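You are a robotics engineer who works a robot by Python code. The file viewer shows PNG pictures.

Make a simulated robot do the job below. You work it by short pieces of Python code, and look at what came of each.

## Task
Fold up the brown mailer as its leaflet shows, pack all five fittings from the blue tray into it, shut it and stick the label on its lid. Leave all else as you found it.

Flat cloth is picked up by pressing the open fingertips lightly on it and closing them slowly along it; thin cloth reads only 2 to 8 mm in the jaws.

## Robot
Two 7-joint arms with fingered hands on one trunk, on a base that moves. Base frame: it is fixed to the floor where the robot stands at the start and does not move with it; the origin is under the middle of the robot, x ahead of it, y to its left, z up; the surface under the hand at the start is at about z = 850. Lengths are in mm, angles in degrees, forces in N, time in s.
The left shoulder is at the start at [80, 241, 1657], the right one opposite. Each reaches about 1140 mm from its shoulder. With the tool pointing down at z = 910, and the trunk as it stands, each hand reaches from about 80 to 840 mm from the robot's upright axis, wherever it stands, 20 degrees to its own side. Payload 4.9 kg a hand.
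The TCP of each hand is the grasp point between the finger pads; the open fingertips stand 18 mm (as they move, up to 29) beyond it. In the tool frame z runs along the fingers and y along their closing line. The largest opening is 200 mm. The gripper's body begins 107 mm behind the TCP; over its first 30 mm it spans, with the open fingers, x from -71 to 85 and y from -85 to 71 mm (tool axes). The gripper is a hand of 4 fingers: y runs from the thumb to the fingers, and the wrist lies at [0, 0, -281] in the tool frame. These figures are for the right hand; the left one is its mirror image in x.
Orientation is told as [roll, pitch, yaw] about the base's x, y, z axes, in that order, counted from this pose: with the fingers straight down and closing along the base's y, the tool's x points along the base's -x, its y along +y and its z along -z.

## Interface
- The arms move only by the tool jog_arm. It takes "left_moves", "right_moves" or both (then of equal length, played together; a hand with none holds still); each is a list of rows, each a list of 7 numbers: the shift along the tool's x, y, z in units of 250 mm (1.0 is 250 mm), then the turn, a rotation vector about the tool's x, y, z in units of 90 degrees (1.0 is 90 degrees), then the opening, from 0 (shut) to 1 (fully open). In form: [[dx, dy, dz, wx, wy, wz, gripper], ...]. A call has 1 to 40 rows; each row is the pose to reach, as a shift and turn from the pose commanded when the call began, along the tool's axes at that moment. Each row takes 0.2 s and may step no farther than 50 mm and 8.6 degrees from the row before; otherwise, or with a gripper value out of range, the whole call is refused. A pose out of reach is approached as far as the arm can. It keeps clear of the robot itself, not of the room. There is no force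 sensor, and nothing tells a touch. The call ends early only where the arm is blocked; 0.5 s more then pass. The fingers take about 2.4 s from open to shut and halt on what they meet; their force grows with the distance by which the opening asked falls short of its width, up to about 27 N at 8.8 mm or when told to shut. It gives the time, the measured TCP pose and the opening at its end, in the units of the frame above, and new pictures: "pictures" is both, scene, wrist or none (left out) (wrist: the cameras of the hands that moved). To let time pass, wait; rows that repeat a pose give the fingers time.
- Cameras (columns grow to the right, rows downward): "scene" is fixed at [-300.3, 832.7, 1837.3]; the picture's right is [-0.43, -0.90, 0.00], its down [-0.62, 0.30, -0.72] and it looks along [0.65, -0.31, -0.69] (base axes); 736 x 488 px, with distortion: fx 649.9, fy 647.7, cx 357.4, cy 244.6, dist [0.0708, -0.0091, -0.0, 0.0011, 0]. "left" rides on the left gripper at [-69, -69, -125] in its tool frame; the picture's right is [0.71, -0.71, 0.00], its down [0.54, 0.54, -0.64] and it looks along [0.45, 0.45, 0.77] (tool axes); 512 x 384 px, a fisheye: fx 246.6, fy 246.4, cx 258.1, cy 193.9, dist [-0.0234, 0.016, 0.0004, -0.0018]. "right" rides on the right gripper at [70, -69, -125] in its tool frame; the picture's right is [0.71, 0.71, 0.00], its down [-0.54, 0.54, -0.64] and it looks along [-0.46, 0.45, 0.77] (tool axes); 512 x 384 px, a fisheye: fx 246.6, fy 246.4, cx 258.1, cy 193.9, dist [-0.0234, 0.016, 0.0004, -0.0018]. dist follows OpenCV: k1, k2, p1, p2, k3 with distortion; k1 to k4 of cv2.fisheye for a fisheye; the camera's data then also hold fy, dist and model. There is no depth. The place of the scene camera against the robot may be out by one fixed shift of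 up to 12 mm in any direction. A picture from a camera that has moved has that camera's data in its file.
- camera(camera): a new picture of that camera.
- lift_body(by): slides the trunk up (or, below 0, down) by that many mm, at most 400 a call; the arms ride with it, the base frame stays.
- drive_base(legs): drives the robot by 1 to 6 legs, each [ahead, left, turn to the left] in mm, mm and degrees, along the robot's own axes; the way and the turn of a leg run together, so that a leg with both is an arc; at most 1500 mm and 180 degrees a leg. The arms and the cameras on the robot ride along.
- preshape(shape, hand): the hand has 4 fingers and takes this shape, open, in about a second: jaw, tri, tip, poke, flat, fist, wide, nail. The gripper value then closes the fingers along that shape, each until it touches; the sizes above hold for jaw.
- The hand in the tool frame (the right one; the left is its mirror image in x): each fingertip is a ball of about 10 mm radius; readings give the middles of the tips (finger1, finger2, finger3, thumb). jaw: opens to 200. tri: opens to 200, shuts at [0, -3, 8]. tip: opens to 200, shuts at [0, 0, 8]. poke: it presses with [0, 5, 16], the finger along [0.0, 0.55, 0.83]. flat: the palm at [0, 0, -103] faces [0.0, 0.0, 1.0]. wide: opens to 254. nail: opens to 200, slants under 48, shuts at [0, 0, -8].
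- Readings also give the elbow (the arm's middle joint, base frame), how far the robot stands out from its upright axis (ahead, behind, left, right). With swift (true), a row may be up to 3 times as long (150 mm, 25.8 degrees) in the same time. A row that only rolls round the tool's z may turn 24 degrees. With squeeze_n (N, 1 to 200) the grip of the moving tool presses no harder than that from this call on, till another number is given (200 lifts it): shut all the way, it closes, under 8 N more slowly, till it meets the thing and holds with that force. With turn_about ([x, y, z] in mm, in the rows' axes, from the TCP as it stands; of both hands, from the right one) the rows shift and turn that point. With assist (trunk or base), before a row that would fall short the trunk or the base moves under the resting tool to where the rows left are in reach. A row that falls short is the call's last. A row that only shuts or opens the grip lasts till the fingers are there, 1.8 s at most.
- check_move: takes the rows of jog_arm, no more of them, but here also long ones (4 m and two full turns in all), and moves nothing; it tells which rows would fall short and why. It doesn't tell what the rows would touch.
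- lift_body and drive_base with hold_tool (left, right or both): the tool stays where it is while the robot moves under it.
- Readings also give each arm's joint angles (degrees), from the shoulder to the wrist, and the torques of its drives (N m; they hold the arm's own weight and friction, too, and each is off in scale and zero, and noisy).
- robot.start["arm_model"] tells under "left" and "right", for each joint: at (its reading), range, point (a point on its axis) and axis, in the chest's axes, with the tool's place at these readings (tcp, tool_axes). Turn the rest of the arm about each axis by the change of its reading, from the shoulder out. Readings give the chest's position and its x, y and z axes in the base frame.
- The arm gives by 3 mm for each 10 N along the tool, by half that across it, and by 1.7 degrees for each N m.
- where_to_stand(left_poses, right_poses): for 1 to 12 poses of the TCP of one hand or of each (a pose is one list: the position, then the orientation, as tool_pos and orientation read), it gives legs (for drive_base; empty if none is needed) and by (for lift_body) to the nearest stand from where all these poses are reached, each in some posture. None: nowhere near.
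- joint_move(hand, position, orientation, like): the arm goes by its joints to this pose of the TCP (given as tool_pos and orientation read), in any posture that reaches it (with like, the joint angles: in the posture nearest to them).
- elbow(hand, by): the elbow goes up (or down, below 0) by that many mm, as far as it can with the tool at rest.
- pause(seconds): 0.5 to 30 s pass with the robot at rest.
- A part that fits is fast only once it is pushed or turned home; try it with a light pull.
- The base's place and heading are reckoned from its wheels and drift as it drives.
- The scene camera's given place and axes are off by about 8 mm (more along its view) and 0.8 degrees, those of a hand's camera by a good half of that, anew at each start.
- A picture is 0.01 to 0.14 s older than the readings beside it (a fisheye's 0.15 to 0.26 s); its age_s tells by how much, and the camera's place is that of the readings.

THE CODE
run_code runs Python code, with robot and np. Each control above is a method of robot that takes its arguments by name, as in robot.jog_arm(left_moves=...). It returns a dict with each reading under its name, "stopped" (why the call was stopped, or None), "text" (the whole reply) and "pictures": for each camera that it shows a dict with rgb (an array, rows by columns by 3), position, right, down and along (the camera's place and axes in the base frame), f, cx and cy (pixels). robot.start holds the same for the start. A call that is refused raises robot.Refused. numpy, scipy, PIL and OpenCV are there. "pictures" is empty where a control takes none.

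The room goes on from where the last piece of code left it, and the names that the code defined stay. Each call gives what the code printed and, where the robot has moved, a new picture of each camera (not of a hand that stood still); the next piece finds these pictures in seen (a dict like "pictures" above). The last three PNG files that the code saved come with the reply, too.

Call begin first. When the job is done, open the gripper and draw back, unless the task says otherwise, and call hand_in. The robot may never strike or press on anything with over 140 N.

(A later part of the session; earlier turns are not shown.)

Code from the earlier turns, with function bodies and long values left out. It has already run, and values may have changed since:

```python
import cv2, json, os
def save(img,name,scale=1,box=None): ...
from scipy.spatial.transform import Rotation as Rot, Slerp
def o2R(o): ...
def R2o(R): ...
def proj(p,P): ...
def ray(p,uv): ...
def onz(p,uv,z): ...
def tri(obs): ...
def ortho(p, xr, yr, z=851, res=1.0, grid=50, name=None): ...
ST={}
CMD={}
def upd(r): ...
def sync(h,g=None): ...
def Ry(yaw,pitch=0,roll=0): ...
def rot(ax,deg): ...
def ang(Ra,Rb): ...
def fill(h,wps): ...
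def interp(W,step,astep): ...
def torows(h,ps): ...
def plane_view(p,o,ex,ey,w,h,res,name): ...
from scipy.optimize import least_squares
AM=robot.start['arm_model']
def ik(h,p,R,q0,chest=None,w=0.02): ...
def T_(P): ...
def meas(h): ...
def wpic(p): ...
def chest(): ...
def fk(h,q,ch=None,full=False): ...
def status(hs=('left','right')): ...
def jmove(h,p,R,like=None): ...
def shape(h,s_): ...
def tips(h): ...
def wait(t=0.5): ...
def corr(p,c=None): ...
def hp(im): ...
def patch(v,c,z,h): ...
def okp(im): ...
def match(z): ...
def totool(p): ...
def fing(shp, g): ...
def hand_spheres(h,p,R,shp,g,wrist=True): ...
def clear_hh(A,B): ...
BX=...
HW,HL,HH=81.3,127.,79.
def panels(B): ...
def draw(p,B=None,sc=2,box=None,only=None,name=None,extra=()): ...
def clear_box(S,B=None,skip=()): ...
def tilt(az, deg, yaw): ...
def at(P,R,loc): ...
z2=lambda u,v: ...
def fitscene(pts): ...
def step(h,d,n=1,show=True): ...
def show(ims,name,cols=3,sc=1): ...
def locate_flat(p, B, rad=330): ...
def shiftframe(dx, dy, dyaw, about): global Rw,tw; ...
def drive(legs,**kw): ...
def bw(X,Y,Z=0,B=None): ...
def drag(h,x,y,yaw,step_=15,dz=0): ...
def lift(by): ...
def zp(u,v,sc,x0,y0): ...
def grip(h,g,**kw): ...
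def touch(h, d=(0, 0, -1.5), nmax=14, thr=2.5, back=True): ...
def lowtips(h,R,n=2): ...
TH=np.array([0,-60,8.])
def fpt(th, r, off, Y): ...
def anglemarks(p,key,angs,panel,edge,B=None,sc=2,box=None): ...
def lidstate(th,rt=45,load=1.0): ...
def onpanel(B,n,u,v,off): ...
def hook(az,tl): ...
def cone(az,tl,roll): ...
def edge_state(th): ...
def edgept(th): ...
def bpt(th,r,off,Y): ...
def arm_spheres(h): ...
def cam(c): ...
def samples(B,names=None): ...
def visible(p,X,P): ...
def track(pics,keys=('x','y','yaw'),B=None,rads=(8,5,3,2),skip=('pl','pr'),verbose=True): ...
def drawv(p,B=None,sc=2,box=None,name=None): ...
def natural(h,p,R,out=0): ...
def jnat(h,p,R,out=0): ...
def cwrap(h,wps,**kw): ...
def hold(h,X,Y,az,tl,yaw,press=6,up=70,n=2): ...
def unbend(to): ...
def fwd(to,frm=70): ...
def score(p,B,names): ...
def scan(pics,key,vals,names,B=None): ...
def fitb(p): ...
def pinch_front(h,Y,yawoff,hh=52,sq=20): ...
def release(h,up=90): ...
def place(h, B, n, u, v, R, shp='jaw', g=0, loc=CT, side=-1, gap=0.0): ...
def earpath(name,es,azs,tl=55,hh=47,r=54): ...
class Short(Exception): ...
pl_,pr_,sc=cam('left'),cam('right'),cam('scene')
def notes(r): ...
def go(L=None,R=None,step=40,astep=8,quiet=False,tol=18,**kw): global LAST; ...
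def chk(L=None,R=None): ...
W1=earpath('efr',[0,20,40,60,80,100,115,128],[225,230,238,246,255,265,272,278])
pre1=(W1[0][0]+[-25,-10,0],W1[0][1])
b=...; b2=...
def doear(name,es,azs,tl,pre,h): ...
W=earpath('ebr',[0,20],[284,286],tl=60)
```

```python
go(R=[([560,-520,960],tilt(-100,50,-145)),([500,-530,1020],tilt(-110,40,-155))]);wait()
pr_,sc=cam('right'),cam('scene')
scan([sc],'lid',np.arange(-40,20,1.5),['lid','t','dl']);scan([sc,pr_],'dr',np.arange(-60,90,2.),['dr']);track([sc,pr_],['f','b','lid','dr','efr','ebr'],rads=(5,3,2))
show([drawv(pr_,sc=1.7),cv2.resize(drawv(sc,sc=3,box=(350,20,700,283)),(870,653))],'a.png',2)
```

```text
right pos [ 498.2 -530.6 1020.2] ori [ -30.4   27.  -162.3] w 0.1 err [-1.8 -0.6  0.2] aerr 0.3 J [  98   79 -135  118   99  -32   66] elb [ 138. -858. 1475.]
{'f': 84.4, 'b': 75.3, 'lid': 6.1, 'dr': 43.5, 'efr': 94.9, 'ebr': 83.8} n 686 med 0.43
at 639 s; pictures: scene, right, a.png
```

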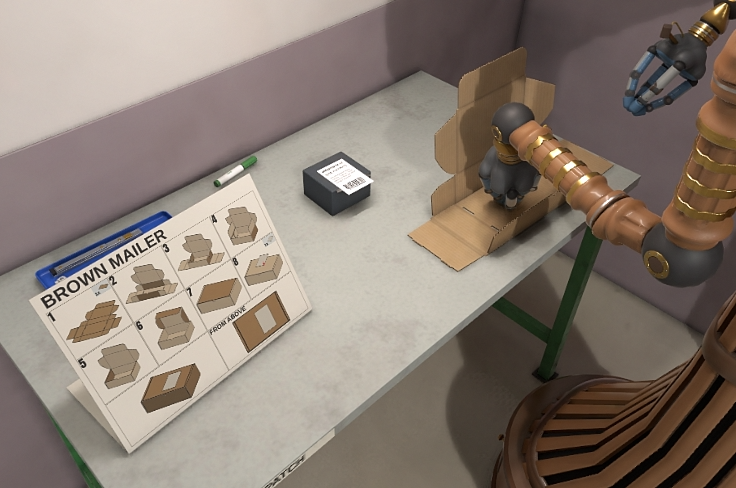

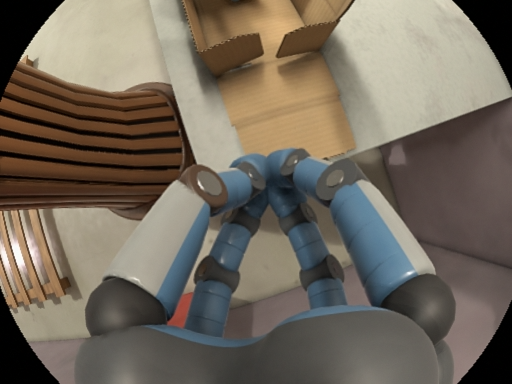

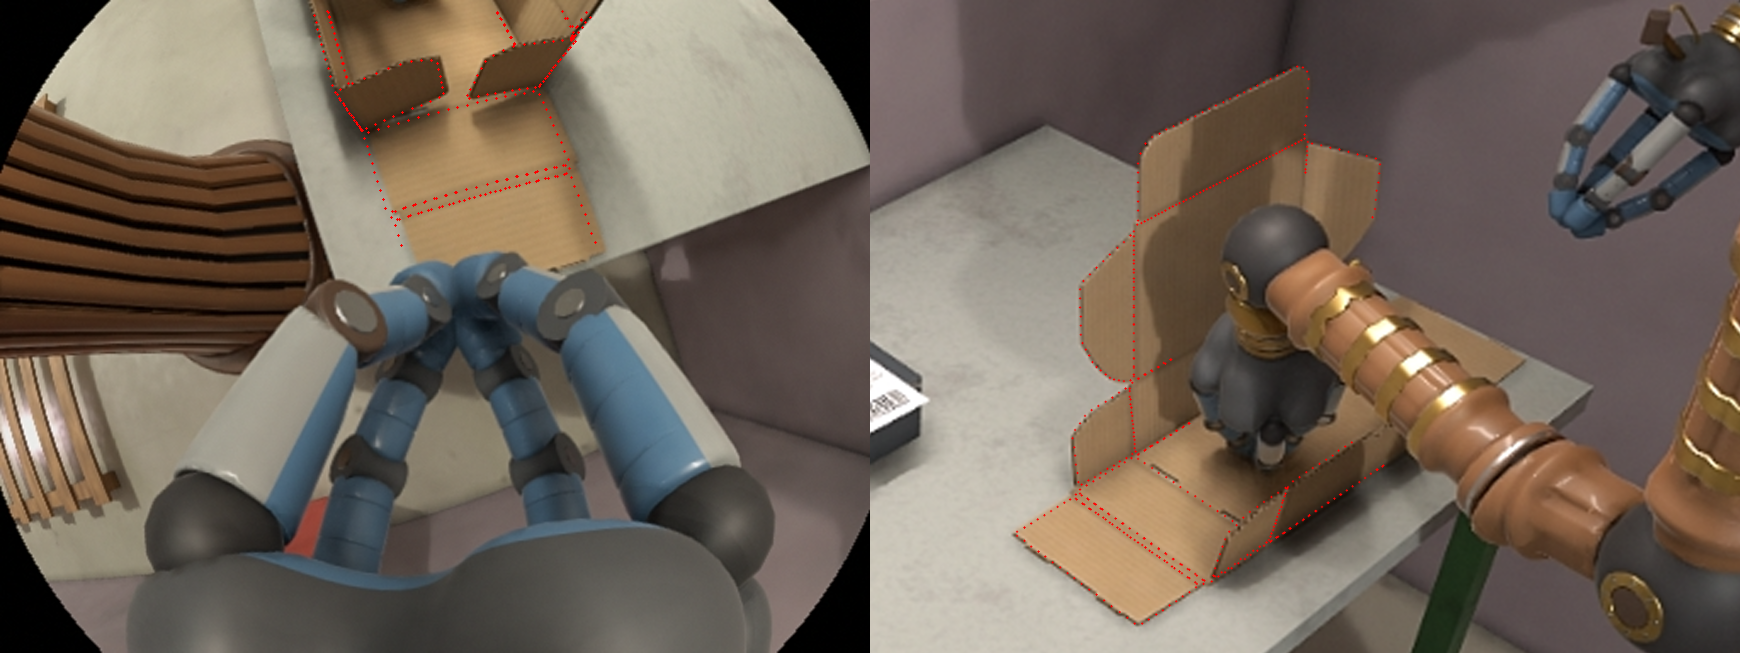

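```python
def ikel(h,p,R,eltarget,seed=None):
    # posture whose elbow is nearest to a wanted direction (unit vector from the shoulder-wrist line)
    sg=1 if h=='left' else -1;lo,hi=np.array(AM[h]['range']).T;best=None;p=np.array(p,float);ch=chest()
    for q0 in ([[30,20,-30,100,30,-90,j7] for j7 in(-90,0,90)]+[[-20,-25,10,100,30,-70,j7] for j7 in(-90,0,90)] if seed is None else [seed]):
        def f(q):
            a,B,pts=fk(h,q,ch,True);ax=pts[5]-pts[1];ax/=np.linalg.norm(ax);e=pts[3]-pts[1];e-=ax*(e@ax);e/=np.linalg.norm(e)+1e-9
            return np.r_[a-p,Rot.from_matrix(B.T@R).as_rotvec()*300,3*(e-eltarget),0.01*q[[0,2]]]
        s_=least_squares(f,np.clip(q0,lo+5,hi-5),bounds=(lo+4,hi-4),max_nfev=60)
        c=s_.cost
        if best is None or c<best[0]: best=(c,s_.x.round(1),np.linalg.norm(s_.fun[:6]).round(1))
    return best[1],best[2]
def jnat(h,p,R,out=0.3):
    sg=1 if h=='left' else -1;q,e=ikel(h,p,R,np.array([-0.6,sg*out,-0.7]));print('like',q,e,fk(h,q,full=True)[2][3].round());jmove(h,p,R,q)
go(L=[(CMD['left'][0]+[0,0,30],),([530,-130,1020],tilt(110,22,-60))])
jnat('right',[520,-480,1040],tilt(-100,22,-135))
drive([[-60,70,0]])
status()
```

```text
left pos [ 531.  -129.6 1020. ] ori [ -4.5 -21.8 -58.9] w 0.3 err [1.  0.4 0. ] aerr 0.5 J [  20  -15  -29  128   13 -104   42] elb [ 106.    8. 1144.]
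like [ -58.7  -26.5   65.8  126.1   47.9 -105.1   57.7] 0.0 [ 106. -604. 1177.]
right pos [ 520.2 -481.4 1038.8] ori [ -13.3   17.9 -136.8] w 0.1 err [ 0.2 -1.4 -1.2] aerr 0.4 J [ -60  -29   66  126   50 -103   59] elb [ 105. -619. 1186.]
None
base [  36. -112.    0.] 0.2
left pos [ 473.3  -61.2 1020.3] ori [ -4.4 -21.8 -58.8] w 0.3 err [0. 0. 0.] aerr 0.0 J [  20  -15  -29  128   13 -104   42] elb [  46.   80. 1146.]
right pos [ 461.8 -410.3 1040.1] ori [ -13.3   17.8 -136.7] w 0.1 err [0. 0. 0.] aerr 0.0 J [ -60  -29   66  126   50 -103   59] elb [  46. -547. 1186.]
at 656 s; pictures: scene, right, left
```

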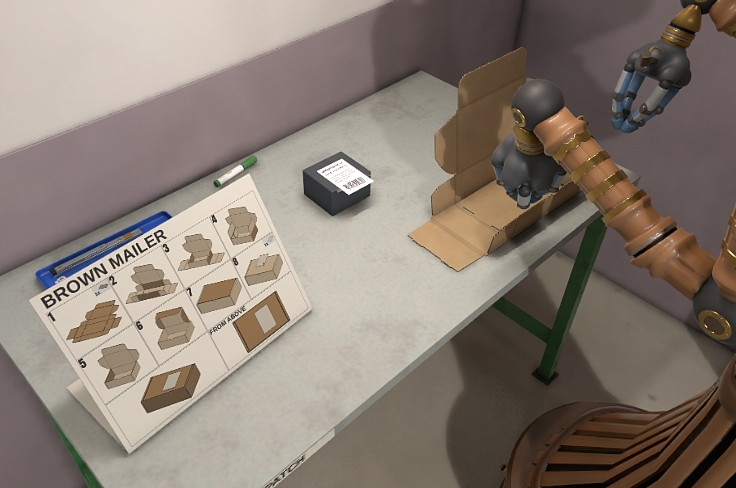

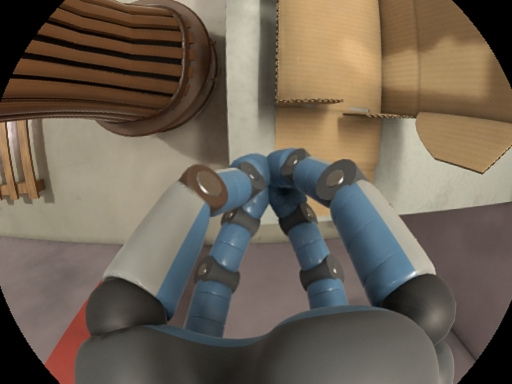

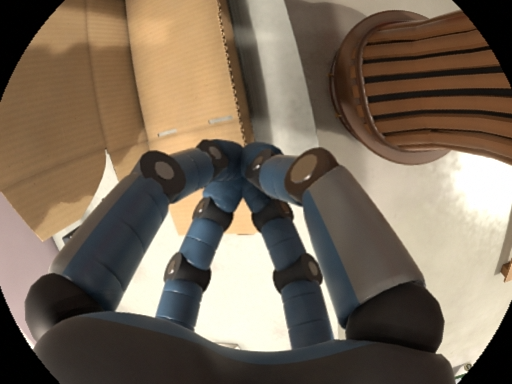

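```python
go(L=[([480,60,1020],tilt(110,35,-30))])
go(R=[([530,-280,1010],tilt(-105,22,-135))]);wait()
pl_,pr_,sc=cam('left'),cam('right'),cam('scene')
track([pl_,pr_],['x','y','yaw','f','b','lid','dr','efr','ebr'])
show([drawv(pl_,sc=1.5),drawv(pr_,sc=1.5)],'a.png',2)
Rh=tilt(-108,22,-135);HOLD=hand_spheres('right',at(bw(-3,-25,12),Rh,lowtips('right',Rh,2)),Rh,'jaw',0);print(clear_box(HOLD))
def earpath(name,es,azs,tl=55,hh=47,r=54,roll=0,leans=()):
    h='right' if name[2]=='r' else 'left';sx=-1 if name[1]=='f' else 1;sy=-1 if name[2]=='r' else 1;W=[]
    for e,az in zip(es,azs):
        az=az+BX['yaw'];R=tilt(az,tl,(az-45 if h=='right' else az-135)+roll);B=dict(BX,**{name:e})
        p,off=place(h,B,name,sx*hh,sy*r,R);W.append((p,R));S=hand_spheres(h,p,R,'jaw',0)
        print(e,p.round(),round(off),clear_box(S,B,skip=[name]),round(clear_hh(S,HOLD)),'zmin',round((S[:,2]-S[:,3]).min()),[clear_box(S,dict(B,b=b_)).get('dl') for b_ in leans])
    return W
W1=earpath('efl',[0,20,40,60,80,100,115,128,133],[135,130,122,114,105,95,88,82,81])
W2=earpath('ebl',[0,20,40,60,80,100,115,128,133],[76,76,76,78,84,92,100,106,108],tl=70,hh=46,roll=-90,leans=(75,92,102))
```

```text
left pos [ 480.2   59.6 1018.6] ori [-24.2 -26.2 -24.4] w 0.3 err [ 0.2 -0.4 -1.4] aerr 0.2 J [  32  -16  -12  126   33 -106   51] elb [  46.   72. 1146.]
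right pos [ 531.3 -279.1 1007.6] ori [ -11.5   18.6 -137. ] w 0.1 err [ 1.3  0.9 -2.4] aerr 0.3 J [-76 -19  66 120  37 -98  68] elb [ 119. -493. 1159.]
{'x': 581.6, 'y': -229.3, 'yaw': -2.3, 'f': 80.9, 'b': 80.4, 'lid': -2.6, 'dr': 35.7, 'efr': 97.0, 'ebr': 83.8} n 481 med 0.38
{'base': 2.3, 'efr': 19.9}
0 [472. -40. 899.] 23 {} 168 zmin 879 []
20 [496. -37. 903.] 20 {} 164 zmin 882 []
40 [518. -42. 906.] 17 {} 156 zmin 886 []
60 [535. -54. 909.] 16 {} 143 zmin 888 []
80 [547. -71. 911.] 16 {} 128 zmin 890 []
100 [553. -89. 912.] 16 {} 111 zmin 891 []
115 [ 554. -103.  912.] 17 {} 98 zmin 891 []
128 [ 551. -115.  911.] 17 {} 85 zmin 891 []
133 [ 549. -119.  911.] 17 {} 81 zmin 890 []
0 [710. -47. 895.] 30 {'il': 21.0} 184 zmin 864 [None, None, None]
20 [683. -41. 899.] 23 {'il': 17.4, 'pl': 22.9, 'sl': 24.9} 177 zmin 869 [None, None, None]
40 [659. -46. 903.] 18 {'il': 21.5} 165 zmin 873 [None, None, None]
60 [641. -57. 906.] 16 {'dl': 17.7, 'il': 24.4} 149 zmin 876 [22.0, 18.1, 20.7]
80 [628. -74. 908.] 14 {'dl': 17.2} 130 zmin 878 [None, 5.3, 5.4]
100 [621. -93. 909.] 14 {'dl': 21.1} 110 zmin 879 [None, 0.5, -6.6]
115 [ 620. -107.  909.] 14 {'dl': 24.6} 95 zmin 879 [None, 3.6, -12.0]
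128 [ 622. -119.  909.] 15 {'efl': 18.2} 83 zmin 878 [None, 4.9, -13.0]
133 [ 623. -123.  908.] 15 {'efl': 13.9} 79 zmin 878 [None, 4.6, -13.0]
at 659 s; pictures: scene, right, left, a.png
```

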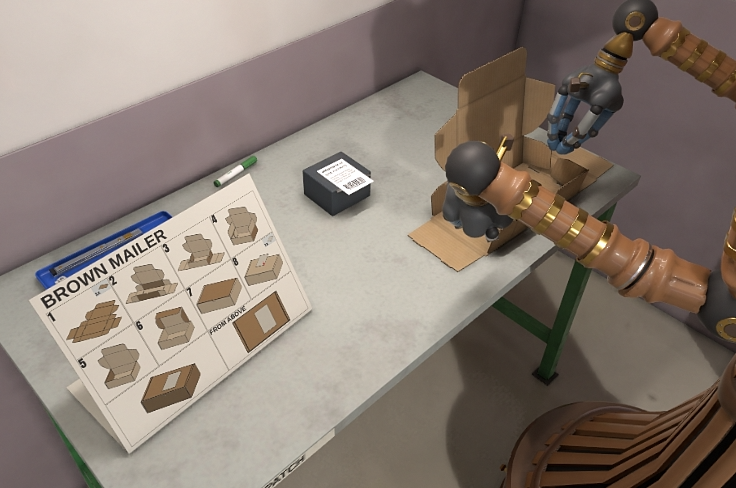

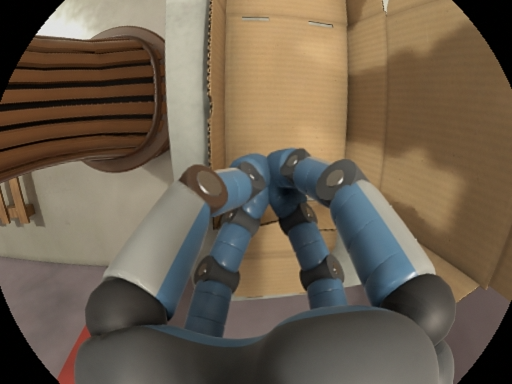

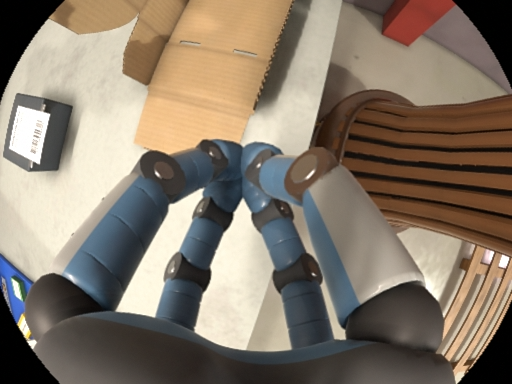

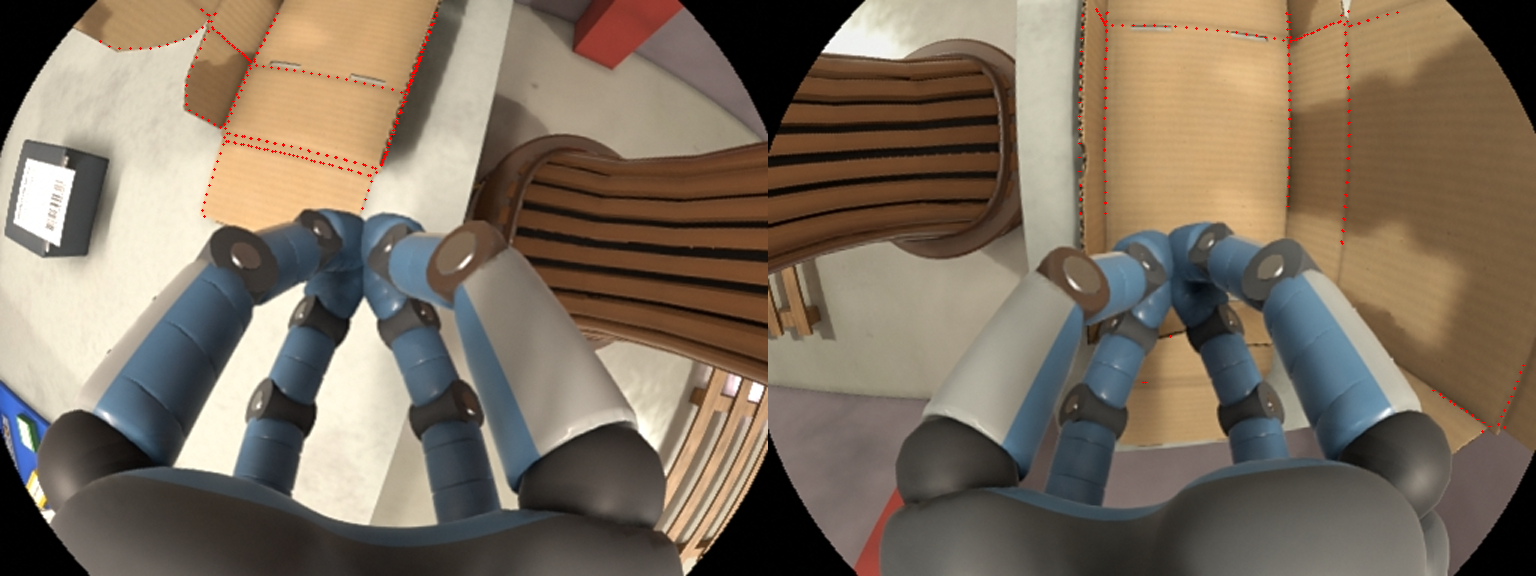

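```python
hold('right',-3,-25,-108,22,-135,press=4);HOLD=arm_spheres('right')
def doear(name,es,azs,pre,h,**kw):
    W=earpath(name,es,azs,**kw);k=h[0].upper();sy=-1 if h=='right' else 1;o='left' if h=='right' else 'right'
    P=[(W[0][0]+np.array(pre[i]),W[0][1]) for i in range(len(pre))]
    if not chk(**{k:P+W}): return
    cwrap(h,P,step=25,quiet=True);cwrap(h,W,step=8);wait(1);a=cam(h)
    back=[w for w,e in zip(W,es) if 78<=e<es[-1]][::-1]
    cwrap(h,back+[(back[-1][0]+[0,sy*45,12],back[-1][1])],step=10);wait(1);b=cam(h);sc=cam('scene')
    scan([b,sc],name,np.arange(60,120,1.),[name]);track([b,sc,cam(o)],[name,name[1]],rads=(4,3,2))
    show([drawv(a,dict(BX,**{name:128}),1.2),drawv(b,sc=1.2),cv2.resize(drawv(sc,sc=3,box=(350,20,700,283)),(614,461))],'a.png',3)
doear('efl',[0,20,40,60,80,100,115,128,133],[135,130,122,114,105,95,88,82,81],[(-25,20,90),(-22,8,0)],'left')
```

```text
right touch after 5 err [-0.9  0.4  3.3] tipz [872.1 866.4 864.8 870. ]
right pos [ 573.7 -250.2  875.1] ori [  -9.9   19.7 -137. ] w 0.1 err [-0.8 -0.1  6. ] aerr 0.6 J [-80 -14  66 100  31 -81  60] elb [ 138. -450. 1148.]
0 [472. -40. 899.] 23 {} 167 zmin 879 []
20 [496. -37. 903.] 20 {} 163 zmin 882 []
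40 [518. -42. 906.] 17 {} 155 zmin 886 []
60 [535. -54. 909.] 16 {} 142 zmin 888 []
80 [547. -71. 911.] 16 {} 127 zmin 890 []
100 [553. -89. 912.] 16 {} 111 zmin 891 []
115 [ 554. -103.  912.] 17 {} 97 zmin 891 []
128 [ 551. -115.  911.] 17 {} 85 zmin 891 []
133 [ 549. -119.  911.] 17 {} 81 zmin 890 []
every row is in reach
left pos [ 548.5 -118.7  910.6] ori [-45.6 -35.7 -41.1] w 0.3 err [-0.7  0.7 -0.6] aerr 0.4 J [ -1   4  -2  82  55 -95  36] elb [ 183.  123. 1140.]
left pos [546.2 -25.  922.8] ori [-45.6 -35.6 -16.8] w 0.3 err [-1.   0.7 -0.2] aerr 0.4 J [  5  -9   5  97  56 -87  45] elb [  87.  126. 1139.]
{'efl': 90.7, 'f': 77.4} n 760 med 0.67
at 678 s; pictures: scene, right, left, a.png
```

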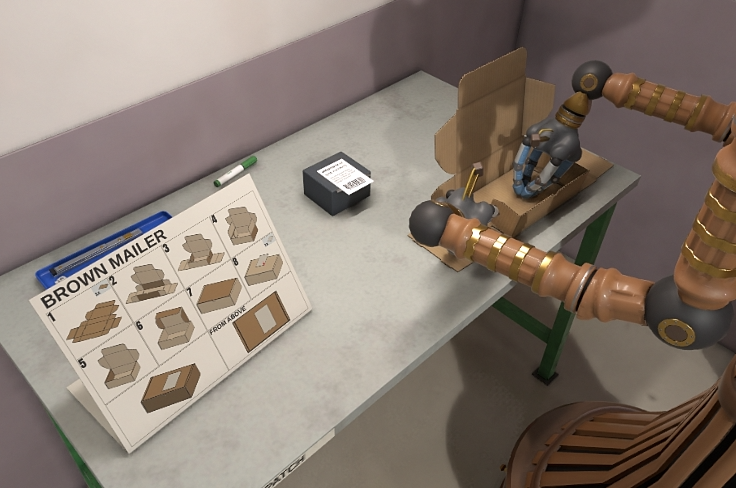

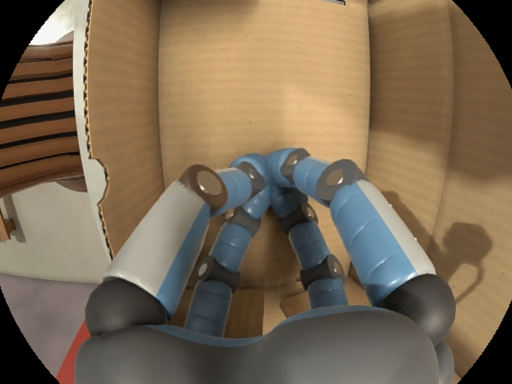

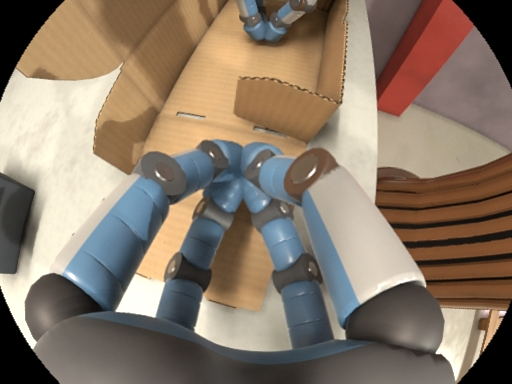

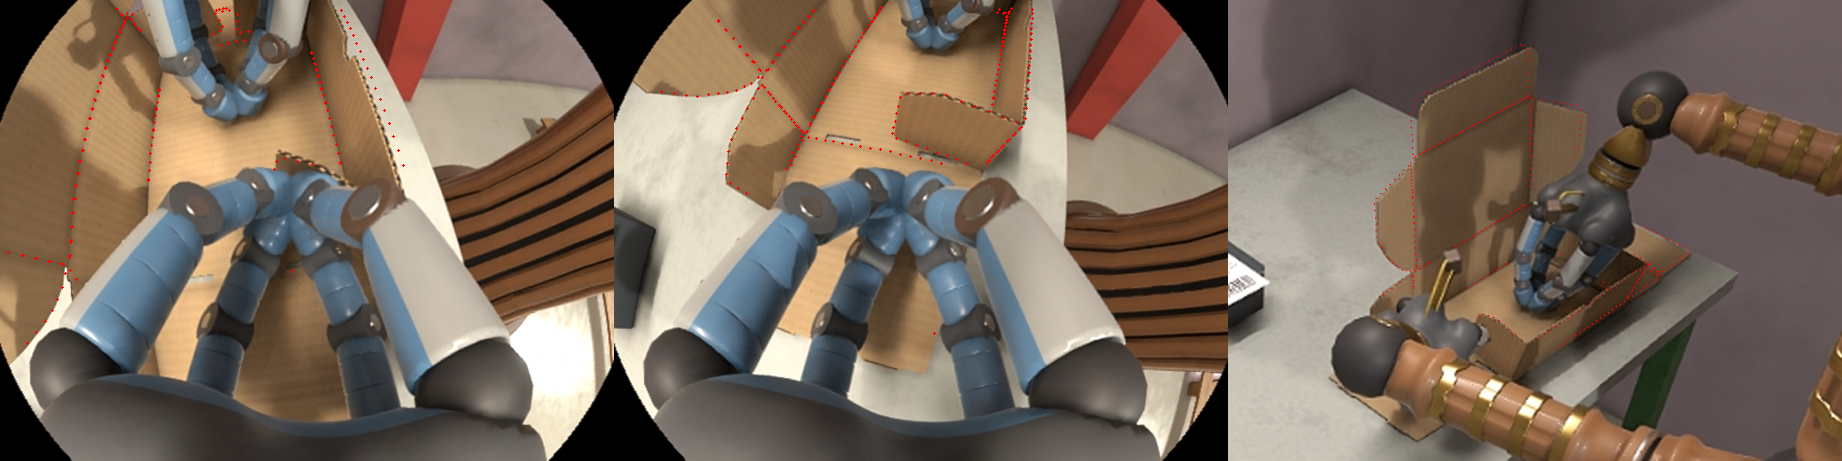

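```python
track([cam('left'),cam('right')],['x','y','yaw','f','b','lid','efl'])
BX['b']=82
Wt=earpath('ebl',[0],[76],tl=68,hh=48,roll=-90)
go(L=[([560,40,960],tilt(100,60,-35)),([620,50,930],Wt[0][1])])
doear('ebl',[0,20,40,60,80,100,115,128,134],[78,78,78,80,86,94,102,108,110],[(-30,70,15),(0,55,5),(4,10,3)],'left',tl=68,hh=46,roll=-90,leans=(75,93))
```

```text
{'x': 579.9, 'y': -229.0, 'yaw': -2.4, 'f': 78.5, 'b': 78.7, 'lid': 1.2, 'efl': 91.5} n 364 med 0.48
0 [706. -47. 898.] 28 {'il': 23.8} 182 zmin 870 []
left pos [617.   51.6 930.9] ori [  60.3  -41.2 -175.8] w 0.3 err [-3.   1.6  0.9] aerr 0.2 J [  15   23    4   50   55 -113  -75] elb [ 326.  182. 1193.]
0 [707. -47. 896.] 30 {'il': 21.6} 183 zmin 868 [None, None]
20 [681. -41. 900.] 23 {'il': 19.8, 'pl': 24.2} 177 zmin 871 [None, None]
40 [656. -46. 903.] 18 {'il': 23.2} 165 zmin 875 [None, None]
60 [638. -57. 906.] 16 {'dl': 17.1} 149 zmin 877 [22.2, 18.4]
80 [624. -74. 907.] 14 {'dl': 15.2} 130 zmin 879 [None, 5.1]
100 [618. -93. 908.] 14 {'dl': 18.9, 'efl': 23.1} 110 zmin 879 [None, -0.8]
115 [ 617. -107.  908.] 14 {'efl': 12.4, 'dl': 22.7} 95 zmin 879 [None, 2.6]
128 [ 618. -119.  908.] 15 {'efl': 2.4, 'dl': 23.9} 84 zmin 879 [None, 3.9]
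134 [ 620. -124.  907.] 15 {'efl': -1.5, 'dl': 23.2} 79 zmin 879 [None, 3.2]
left hand would fall short: row 2, 3, 4 (row 2: the arm is stretched; short by 27.0 mm and 0.0 degrees; another posture of the arm reaches the last pose; with assist the robot looks for a place from which the rows are in reach)
at 682 s; pictures: scene, left
```

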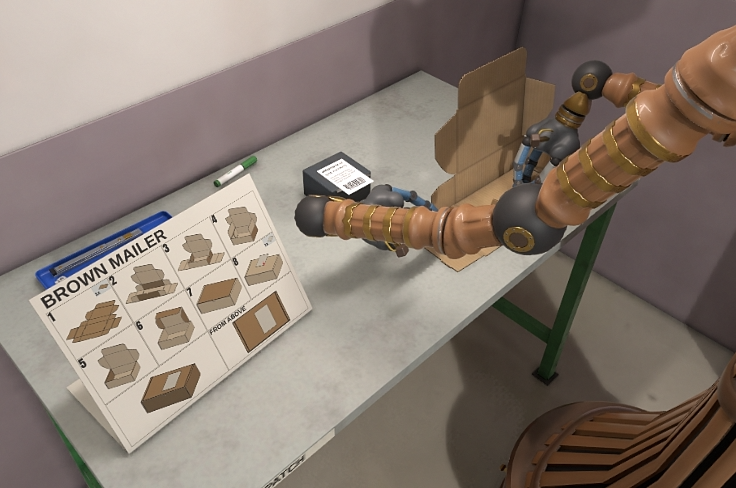

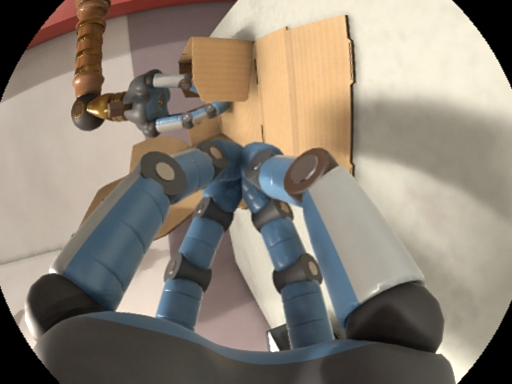

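```python
go(L=[([610,10,930],)])
sc=cam('scene')
LF=[onz(sc,(312,311),850),onz(sc,(129,453),850),onz(sc,(249.5,173.8),1125),onz(sc,(29,300),1125)];print(np.round(LF))
u_,v_=np.meshgrid(np.linspace(0,1,30),np.linspace(0,1,22));u_=u_.ravel()[:,None];v_=v_.ravel()[:,None]
OBS={'leaflet':(LF[0]*(1-u_)+LF[1]*u_)*(1-v_)+(LF[2]*(1-u_)+LF[3]*u_)*v_}
OBS['disp']=np.array([[x,y,z] for x in np.arange(833,950,12) for y in np.linspace(19,137,11) for z in(860,890,921)]+[[x,y,923] for x in(798,810,822) for y in np.linspace(40,118,9)])
def clear_obs(S): return {k:round(float((np.linalg.norm(S[:,None,:3]-v[None],axis=2)-S[:,None,3]).min())) for k,v in OBS.items()}
print(clear_obs(arm_spheres('left')))
c0={h:[x.copy() if hasattr(x,'copy') else x for x in CMD[h]] for h in CMD}
go(R=[(CMD['right'][0]+[0,0,14],)],quiet=True)
r=upd(robot.lift_body(by=-70,hold_tool='both'));print(r['stopped']);wait();status()
```

```text
left pos [607.9   8.9 929.7] ori [  60.2  -40.8 -176.1] w 0.3 err [-2.1 -1.1 -0.3] aerr 0.3 J [  11   20    4   56   58 -111  -72] elb [ 304.  165. 1180.]
[[ 651.  362.  850.]
 [ 629.  782.  850.]
 [ 793.  372. 1125.]
 [ 770.  791. 1125.]]
{'leaflet': 62, 'disp': 95}
None
left pos [609.8  10.1 930. ] ori [  60.7  -41.  -176.1] w 0.3 err [-0.2  0.1  0. ] aerr 0.3 J [  15   17   -2   70   64 -116  -61] elb [ 278.  169. 1104.]
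right pos [ 573.  -248.9  883. ] ori [ -10.3   19.5 -137. ] w 0.1 err [-1.6  1.2 -0.1] aerr 0.3 J [-81 -13  70 110  31 -92  63] elb [ 140. -447. 1082.]
at 685 s; pictures: scene, right, left
```

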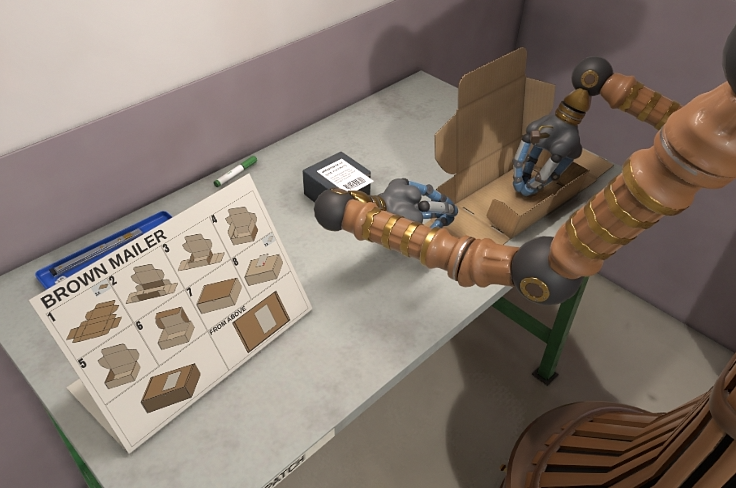

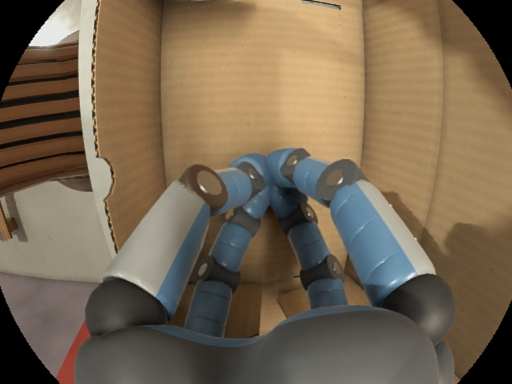

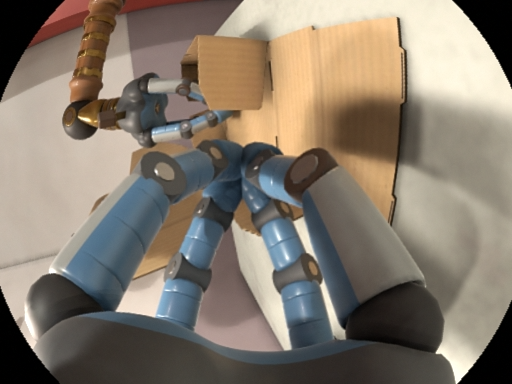

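```python
step('right',[0,0,-7],2,False)
for az,tl,roll in[(78,68,-90),(88,66,-90),(92,60,-90),(88,55,-90),(85,55,0),(95,66,-90)]:
    R=tilt(az-2,tl,az-2-135+roll);p,off=place('left',BX,'ebl',46,58,R)
    for d in([0,0,0],[0,38,0]):
        S=hand_spheres('left',p+d,R,'jaw',0);print(az,tl,roll,(p+d).round(),clear_box(S),clear_obs(S),ik('left',p+d,R,ST['left_joint angles']))
```

```text
78 68 -90 [706. -43. 896.] {'ebl': -0.8, 'il': 20.8} {'leaflet': 107, 'disp': -1} (array([   8.6,   33.7,   -3. ,   37.9,   63.9, -101. ,  -70.1]), np.float64(0.0))
78 68 -90 [706.  -5. 896.] {'ebl': 15.3, 'il': 20.1} {'leaflet': 70, 'disp': -1} (array([  11.9,   35.3,   -3.4,   35.1,   62.7, -103.1,  -72.6]), np.float64(0.0))
88 66 -90 [709. -43. 896.] {'ebl': -0.9, 'il': 19.3} {'leaflet': 100, 'disp': 15} (array([  8.9,  24.4,  -1.3,  54.6,  64.6, -96.1, -59.8]), np.float64(0.0))
88 66 -90 [709.  -5. 896.] {'ebl': 16.6, 'il': 18.8} {'leaflet': 62, 'disp': 15} (array([ 12.1,  25.5,  -0.9,  52.8,  63.5, -98.9, -62. ]), np.float64(0.0))
92 60 -90 [710. -43. 897.] {'ebl': -0.6, 'il': 24.8} {'leaflet': 117, 'disp': 27} (array([  8.7,  20.4,  -2.3,  64.5,  60.3, -93.1, -52.6]), np.float64(0.0))
92 60 -90 [710.  -5. 897.] {'ebl': 16.5, 'il': 24.5} {'leaflet': 80, 'disp': 27} (array([ 11.7,  21.3,  -1.6,  63.1,  59.5, -96. , -54.9]), np.float64(0.0))
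88 55 -90 [710. -44. 897.] {'ebl': -0.6} {'leaflet': 131, 'disp': 23} (array([  8.5,  22. ,  -4.3,  65.1,  56.1, -95.3, -52.2]), np.float64(0.0))
88 55 -90 [710.  -6. 897.] {'ebl': 15.4} {'leaflet': 93, 'disp': 23} (array([ 11.5,  22.7,  -3.7,  64. ,  55.4, -98. , -54.6]), np.float64(0.0))
85 55 0 [709. -44. 898.] {'ebl': -0.9} {'leaflet': 131, 'disp': 18} (array([  3.1,  23.8,   3.9,  62.5,  52.1, -98.8,  34.1]), np.float64(0.0))
85 55 0 [709.  -6. 898.] {'ebl': 15.3} {'leaflet': 93, 'disp': 18} (array([   6.1,   24.5,    4.7,   61.3,   51. , -101.5,   31.6]), np.float64(0.0))
95 66 -90 [711. -43. 896.] {'ebl': -0.6, 'il': 17.8, 'pl': 24.0} {'leaflet': 102, 'disp': 25} (array([  8.8,  19.6,  -0.3,  61.7,  65.6, -91.4, -55. ]), np.float64(0.0))
95 66 -90 [711.  -5. 896.] {'il': 17.6, 'ebl': 17.9} {'leaflet': 65, 'disp': 25} (array([ 11.9,  20.7,   0.5,  60.1,  64.6, -94.6, -57. ]), np.float64(0.0))
at 686 s; pictures: scene, right
```

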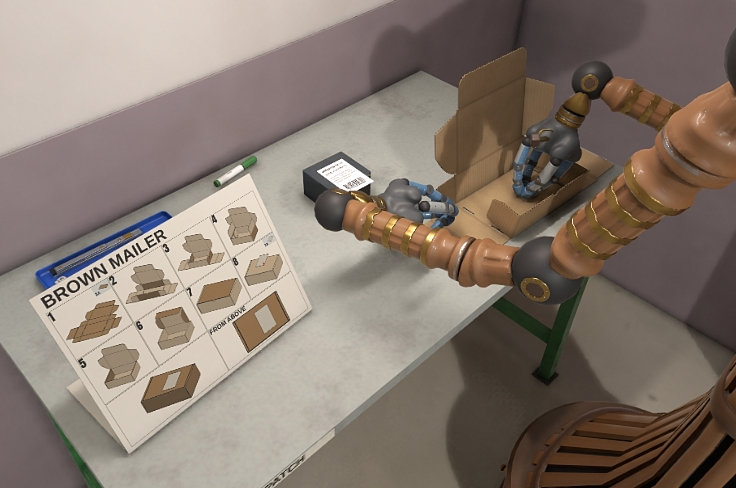

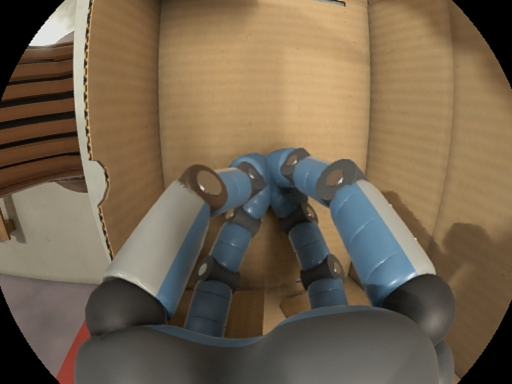

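```python
doear('ebl',[0,20,40,60,80,100,115,128,135],[93,88,83,82,86,94,102,107,108],[(-60,48,25),(0,42,5),(4,8,3)],'left',tl=64,hh=45,roll=-90,leans=(75,93))
```

```text
0 [713. -47. 895.] 38 {'il': 19.7, 'pl': 24.8} 184 zmin 870 [None, None]
20 [683. -40. 899.] 27 {'il': 22.6, 'pl': 24.9} 178 zmin 874 [None, None]
40 [657. -45. 903.] 20 {} 165 zmin 878 [None, None]
60 [638. -57. 905.] 17 {'dl': 15.4} 149 zmin 880 [21.4, 16.7]
80 [624. -74. 907.] 15 {'dl': 13.5} 130 zmin 882 [None, 1.8]
100 [618. -92. 908.] 14 {'dl': 18.3, 'efl': 22.2} 110 zmin 883 [None, -2.2]
115 [ 616. -107.  908.] 15 {'efl': 13.1, 'dl': 22.5} 96 zmin 883 [None, 2.1]
128 [ 618. -119.  907.] 15 {'efl': 3.6, 'dl': 22.7} 84 zmin 882 [None, 2.4]
135 [ 620. -124.  907.] 16 {'efl': 0.5, 'dl': 20.8} 78 zmin 882 [None, 0.6]
every row is in reach
left pos [ 618.7 -124.1  907.3] ori [  55.3  -39.8 -140.6] w 0.3 err [-1.7  0.4  0.4] aerr 0.4 J [  4  -2  -5  93  63 -76 -37] elb [ 137.  121. 1072.]
left pos [623.1 -26.6 919.7] ori [  55.9  -39.6 -162.8] w 0.3 err [-1.3  2.   0.6] aerr 0.5 J [  11   12    0   78   63 -104  -53] elb [ 240.  149. 1088.]
{'ebl': 91.9, 'b': 82.5} n 781 med 0.5
at 699 s; pictures: scene, left, a.png
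```

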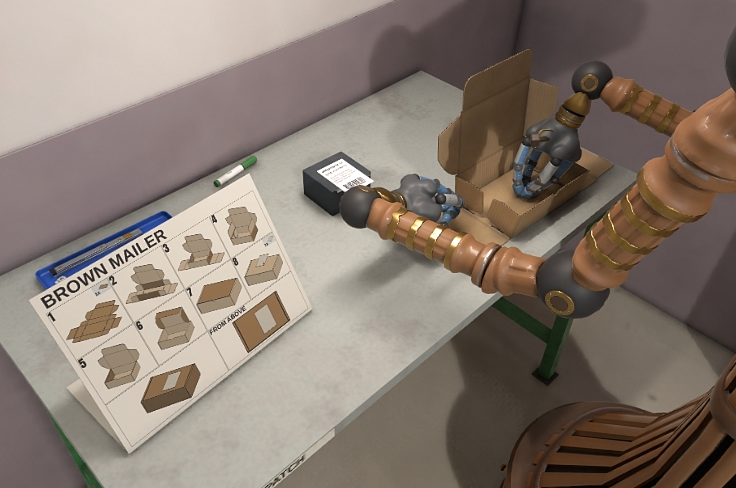

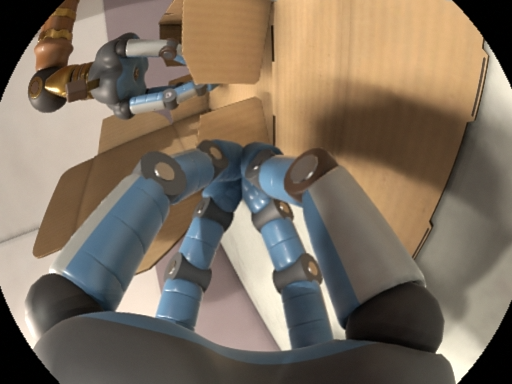

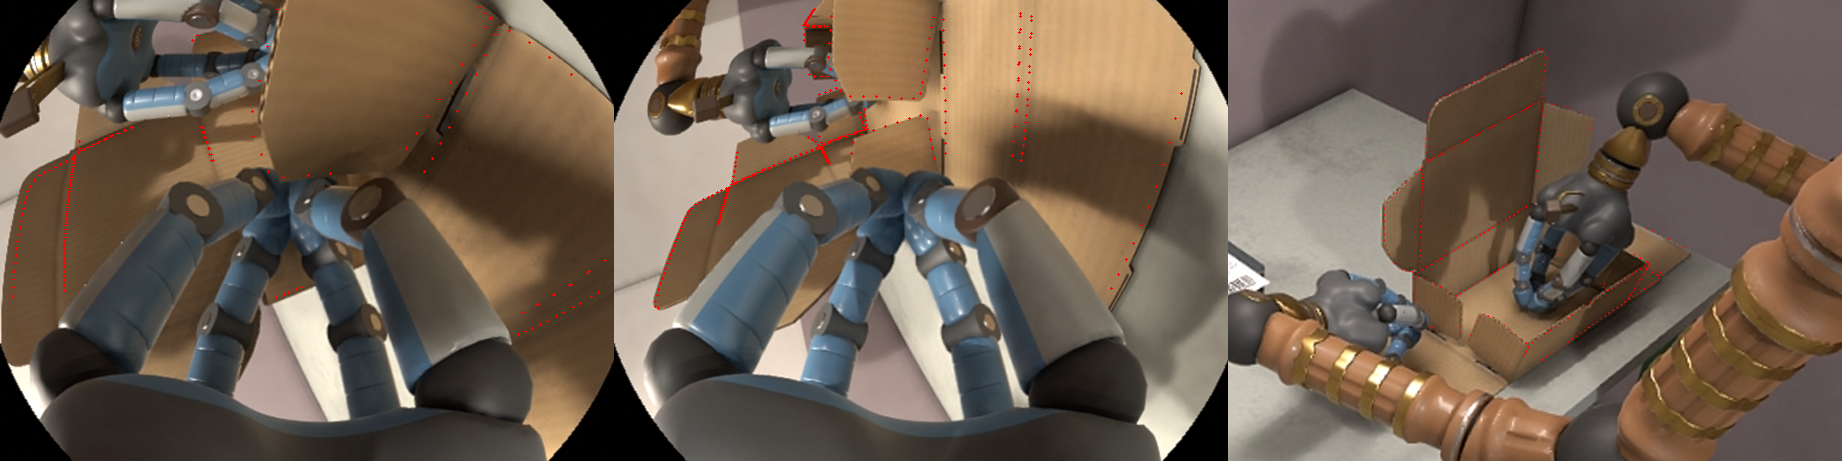

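```python
Rf=tilt(150,58,-30)
W=[]
for t in(76,84,90,95):
    B=dict(BX,f=t);p,off=place('left',B,'f',-58,80,Rf);W.append((p,Rf));S=hand_spheres('left',p,Rf,'jaw',0);print(t,p.round(),clear_box(S,B),clear_hh(S,arm_spheres('right')))
P=[([570,30,960],tilt(100,55,-100)),([450,-20,980],tilt(130,50,-50)),(W[0][0]+[-35,15,15],Rf)]
if chk(L=P+W):
    go(L=P);go(L=W,step=6);wait(1);a=cam('right');print(ST['left_joint torques'])
    go(L=W[::-1][1:]+[P[-1]],step=6);wait(1)
    B2=dict(BX,f=92);track([a],['f'],B2);BX['f']=84;b=cam('right');track([b,cam('left')],['f'])
    show([drawv(a,B2,1.5),drawv(b,sc=1.5)],'a.png',2)
```

```text
76 [ 464. -141.  908.] {'f': -1.0, 'efl': 10.0} 80.9384380142594
84 [ 473. -141.  912.] {'f': -1.0, 'efl': 10.5} 75.37384269699453
90 [ 480. -141.  914.] {'f': -1.0, 'efl': 11.2} 71.72175387335166
95 [ 485. -141.  915.] {'f': -1.0, 'efl': 12.2} 69.02674536316282
every row is in reach
left pos [ 428.2 -127.1  925.8] ori [ -0.5 -57.9 -29.6] w 0.3 err [-0.7 -1.5  2.6] aerr 0.3 J [ -3 -43 -18 125  10 -28  64] elb [-162.  128. 1163.]
left pos [ 481.9 -142.9  914.1] ori [ -0.7 -57.7 -29.6] w 0.3 err [-3.3 -1.4 -1.3] aerr 0.5 J [ -1 -35 -20 120   8 -31  67] elb [-109.  114. 1128.]
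[-0.21, -0.33, -1.33, 21.25, 0.71, 1.83, 0.22]
left pos [ 428.9 -126.1  922.1] ori [ -0.6 -57.8 -29.7] w 0.3 err [-0.  -0.6 -1.1] aerr 0.4 J [ -5 -42 -18 124   8 -28  66] elb [-157.  133. 1157.]
{'f': 92.3} n 92 med 1.18
{'f': 89.0} n 292 med 0.56
at 713 s; pictures: scene, left, a.png
```

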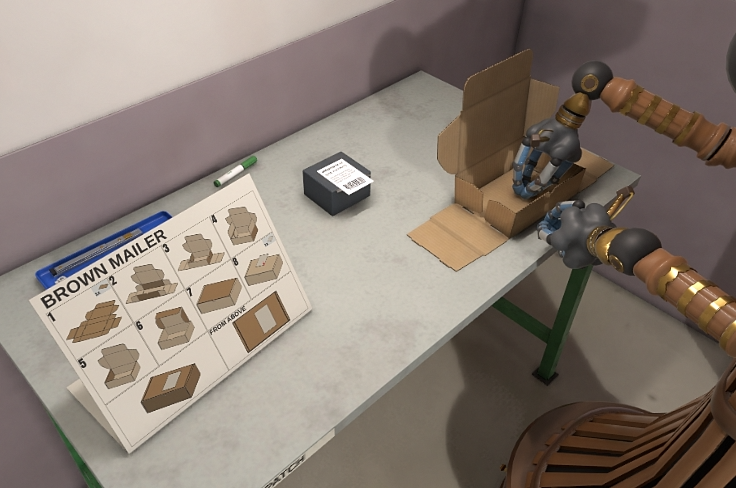

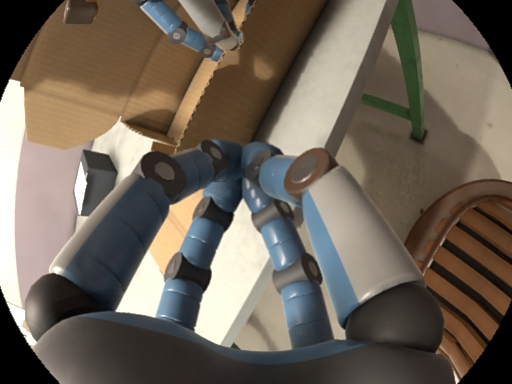

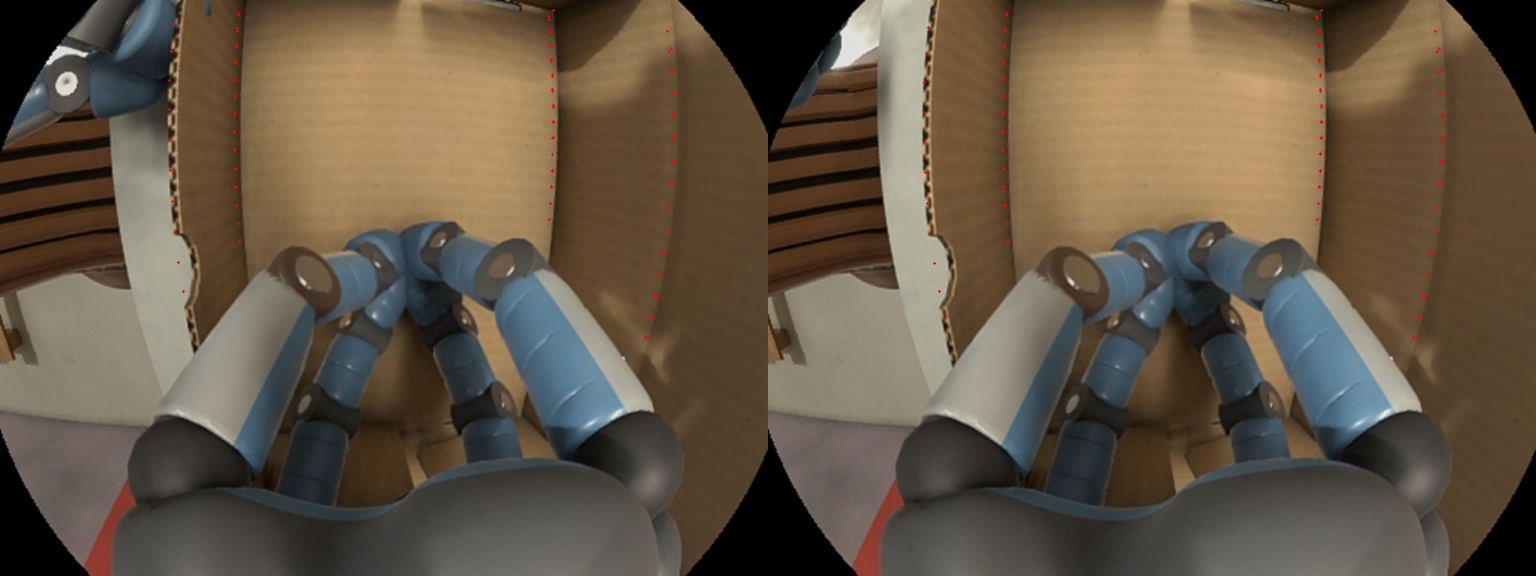

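```python
go(L=[([430,-40,990],tilt(130,45,-40)),([480,70,1020],tilt(105,45,-30))])
go(R=[(CMD['right'][0]+[0,0,30],),([545,-235,1005],tilt(-105,15,-135))]);wait()
pl_,pr_,sc=cam('left'),cam('right'),cam('scene')
track([pl_,pr_],['x','y','yaw','f','b','lid','efl','ebl'])
B2=dict(BX);track([sc],['x','y','yaw'],B2)
lift(60)
pinch_front('right',25,-135)
```

```text
left pos [ 478.8   70.5 1017.7] ori [-35.6 -29.9 -20.3] w 0.3 err [-1.2  0.5 -2.3] aerr 0.4 J [ -17  -14   34  128   56 -106   65] elb [  49.  172. 1076.]
right pos [ 540.9 -229.6 1006.4] ori [  -7.3   13.3 -136. ] w 0.1 err [-4.1  5.4  1.4] aerr 0.5 J [-105   -8   92  125   24 -115   70] elb [ 174. -407. 1074.]
{'x': 582.3, 'y': -227.5, 'yaw': -2.7, 'f': 87.5, 'b': 82.9, 'lid': -2.9, 'efl': 94.0, 'ebl': 94.1} n 531 med 0.46
{'x': 575.8, 'y': -224.5, 'yaw': -2.7} n 397 med 0.52
right width 59.8
right pos [ 501.  -199.8  909.9] ori [ 1.000e-01 -1.000e-01 -1.376e+02] w 59.8 err [ 1.  -1.2 -1.6] aerr 0.2 J [ -88  -10   58  109    8 -104   80] elb [ 149. -410. 1130.]
right width 8.4
at 725 s; pictures: scene, right, left
```

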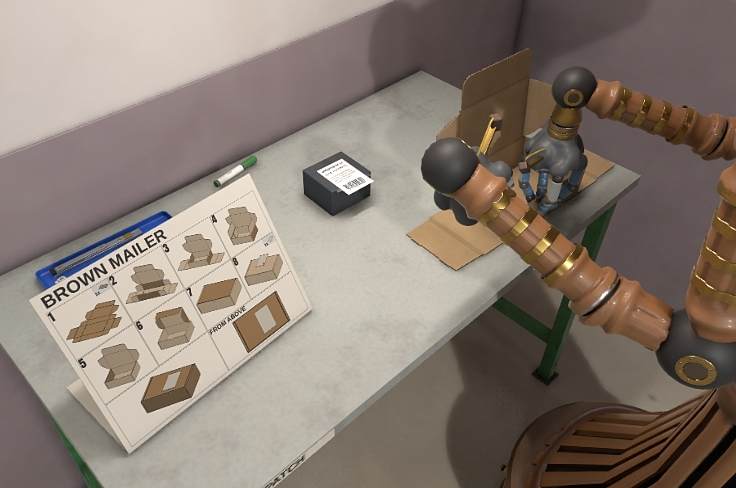

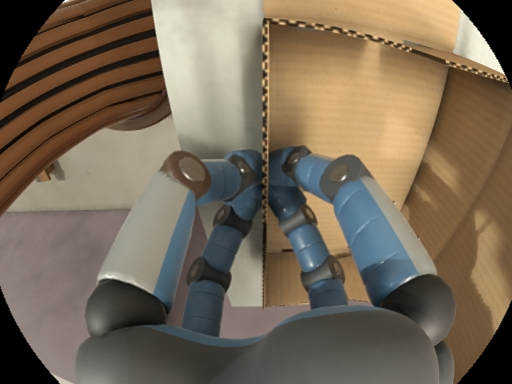

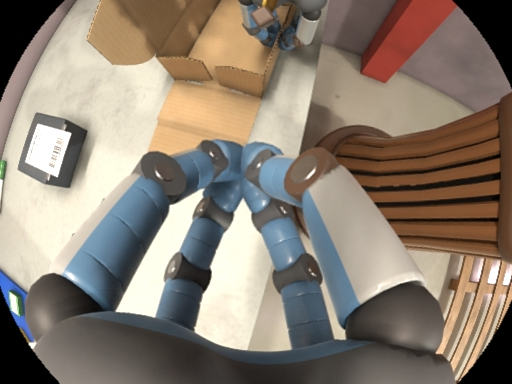

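```python
shiftframe(-6,3,0,(580,-227));BX['x']-=6;BX['y']+=3
r=upd(robot.drive_base(legs=[[-70,0,0]],hold_tool='both'));print(r['stopped']);wait();status()
drag('right',575,-250,0)
PR0=[x.copy() if hasattr(x,'copy') else x for x in CMD['right']]
def rollbox(h,deg,Ypiv):
    ax=rot([0,0,1],BX['yaw'])@[1,0,0];Rr=rot(ax,deg);c=bw(0,Ypiv,0);return (Rr@(PR0[0]-c)+c+[0,0,2 if deg else 0],Rr@PR0[1])
go(R=[rollbox('right',7.5,-127)],step=8,astep=2)
RK=hook(100,62);grip('left',0.5)
def spt(side,th,r,off,X):
    a=np.radians(th);return bw(X,side*(HL+r*np.cos(a)+off*np.sin(a)),r*np.sin(a)-off*np.cos(a))
pk=at(bw(-30,HL+125,14.5),RK,TH)
S=hand_spheres('left',pk+[-10,65,0],RK,'jaw',.5);print(clear_obs(S),(S[:,2]-S[:,3]).min())
P=[([500,120,1020],tilt(102,50,-100)),(pk+[-10,65,70],RK),(pk+[-10,65,8],RK)]
if chk(L=P+[(pk,RK)]): go(L=P,step=25)
```

```text
None
left pos [ 472.    76.2 1078.5] ori [-35.5 -29.9 -20.2] w 0.3 err [0.1 2.9 0.3] aerr 0.0 J [ -18   -4   36  120   52 -110   64] elb [  51.  152. 1128.]
right pos [ 495.8 -195.5  910.9] ori [ 1.000e-01 -3.000e-01 -1.376e+02] w 8.3 err [ 1.8  0.1 -0.6] aerr 0.3 J [ -80    8   67  100   -8 -103   59] elb [  88. -281. 1138.]
right pos [ 492.3 -226.4  911.1] ori [   0.2   -0.3 -134.9] w 8.3 err [ 0.9 -1.4 -0.4] aerr 0.4 J [ -79    5   67  102   -5 -104   56] elb [  86. -307. 1131.]
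right pos [ 491.9 -235.5  931.3] ori [  -5.2    5.1 -134.8] w 8.2 err [ 0.4 -1.4 -1.5] aerr 0.5 J [ -77    3   70  106    4 -106   54] elb [  85. -321. 1133.]
left width 100.0
{'leaflet': 189, 'disp': 171} 854.936843428728
every row is in reach
left pos [539.7  48.3 928.3] ori [ 6.230e+01 -1.000e-01 -1.701e+02] w 100.1 err [ 1.   2.  -2.4] aerr 0.3 J [ -13    5   36   81   58  -99 -100] elb [ 117.  139. 1137.]
at 738 s; pictures: scene, right, left
```

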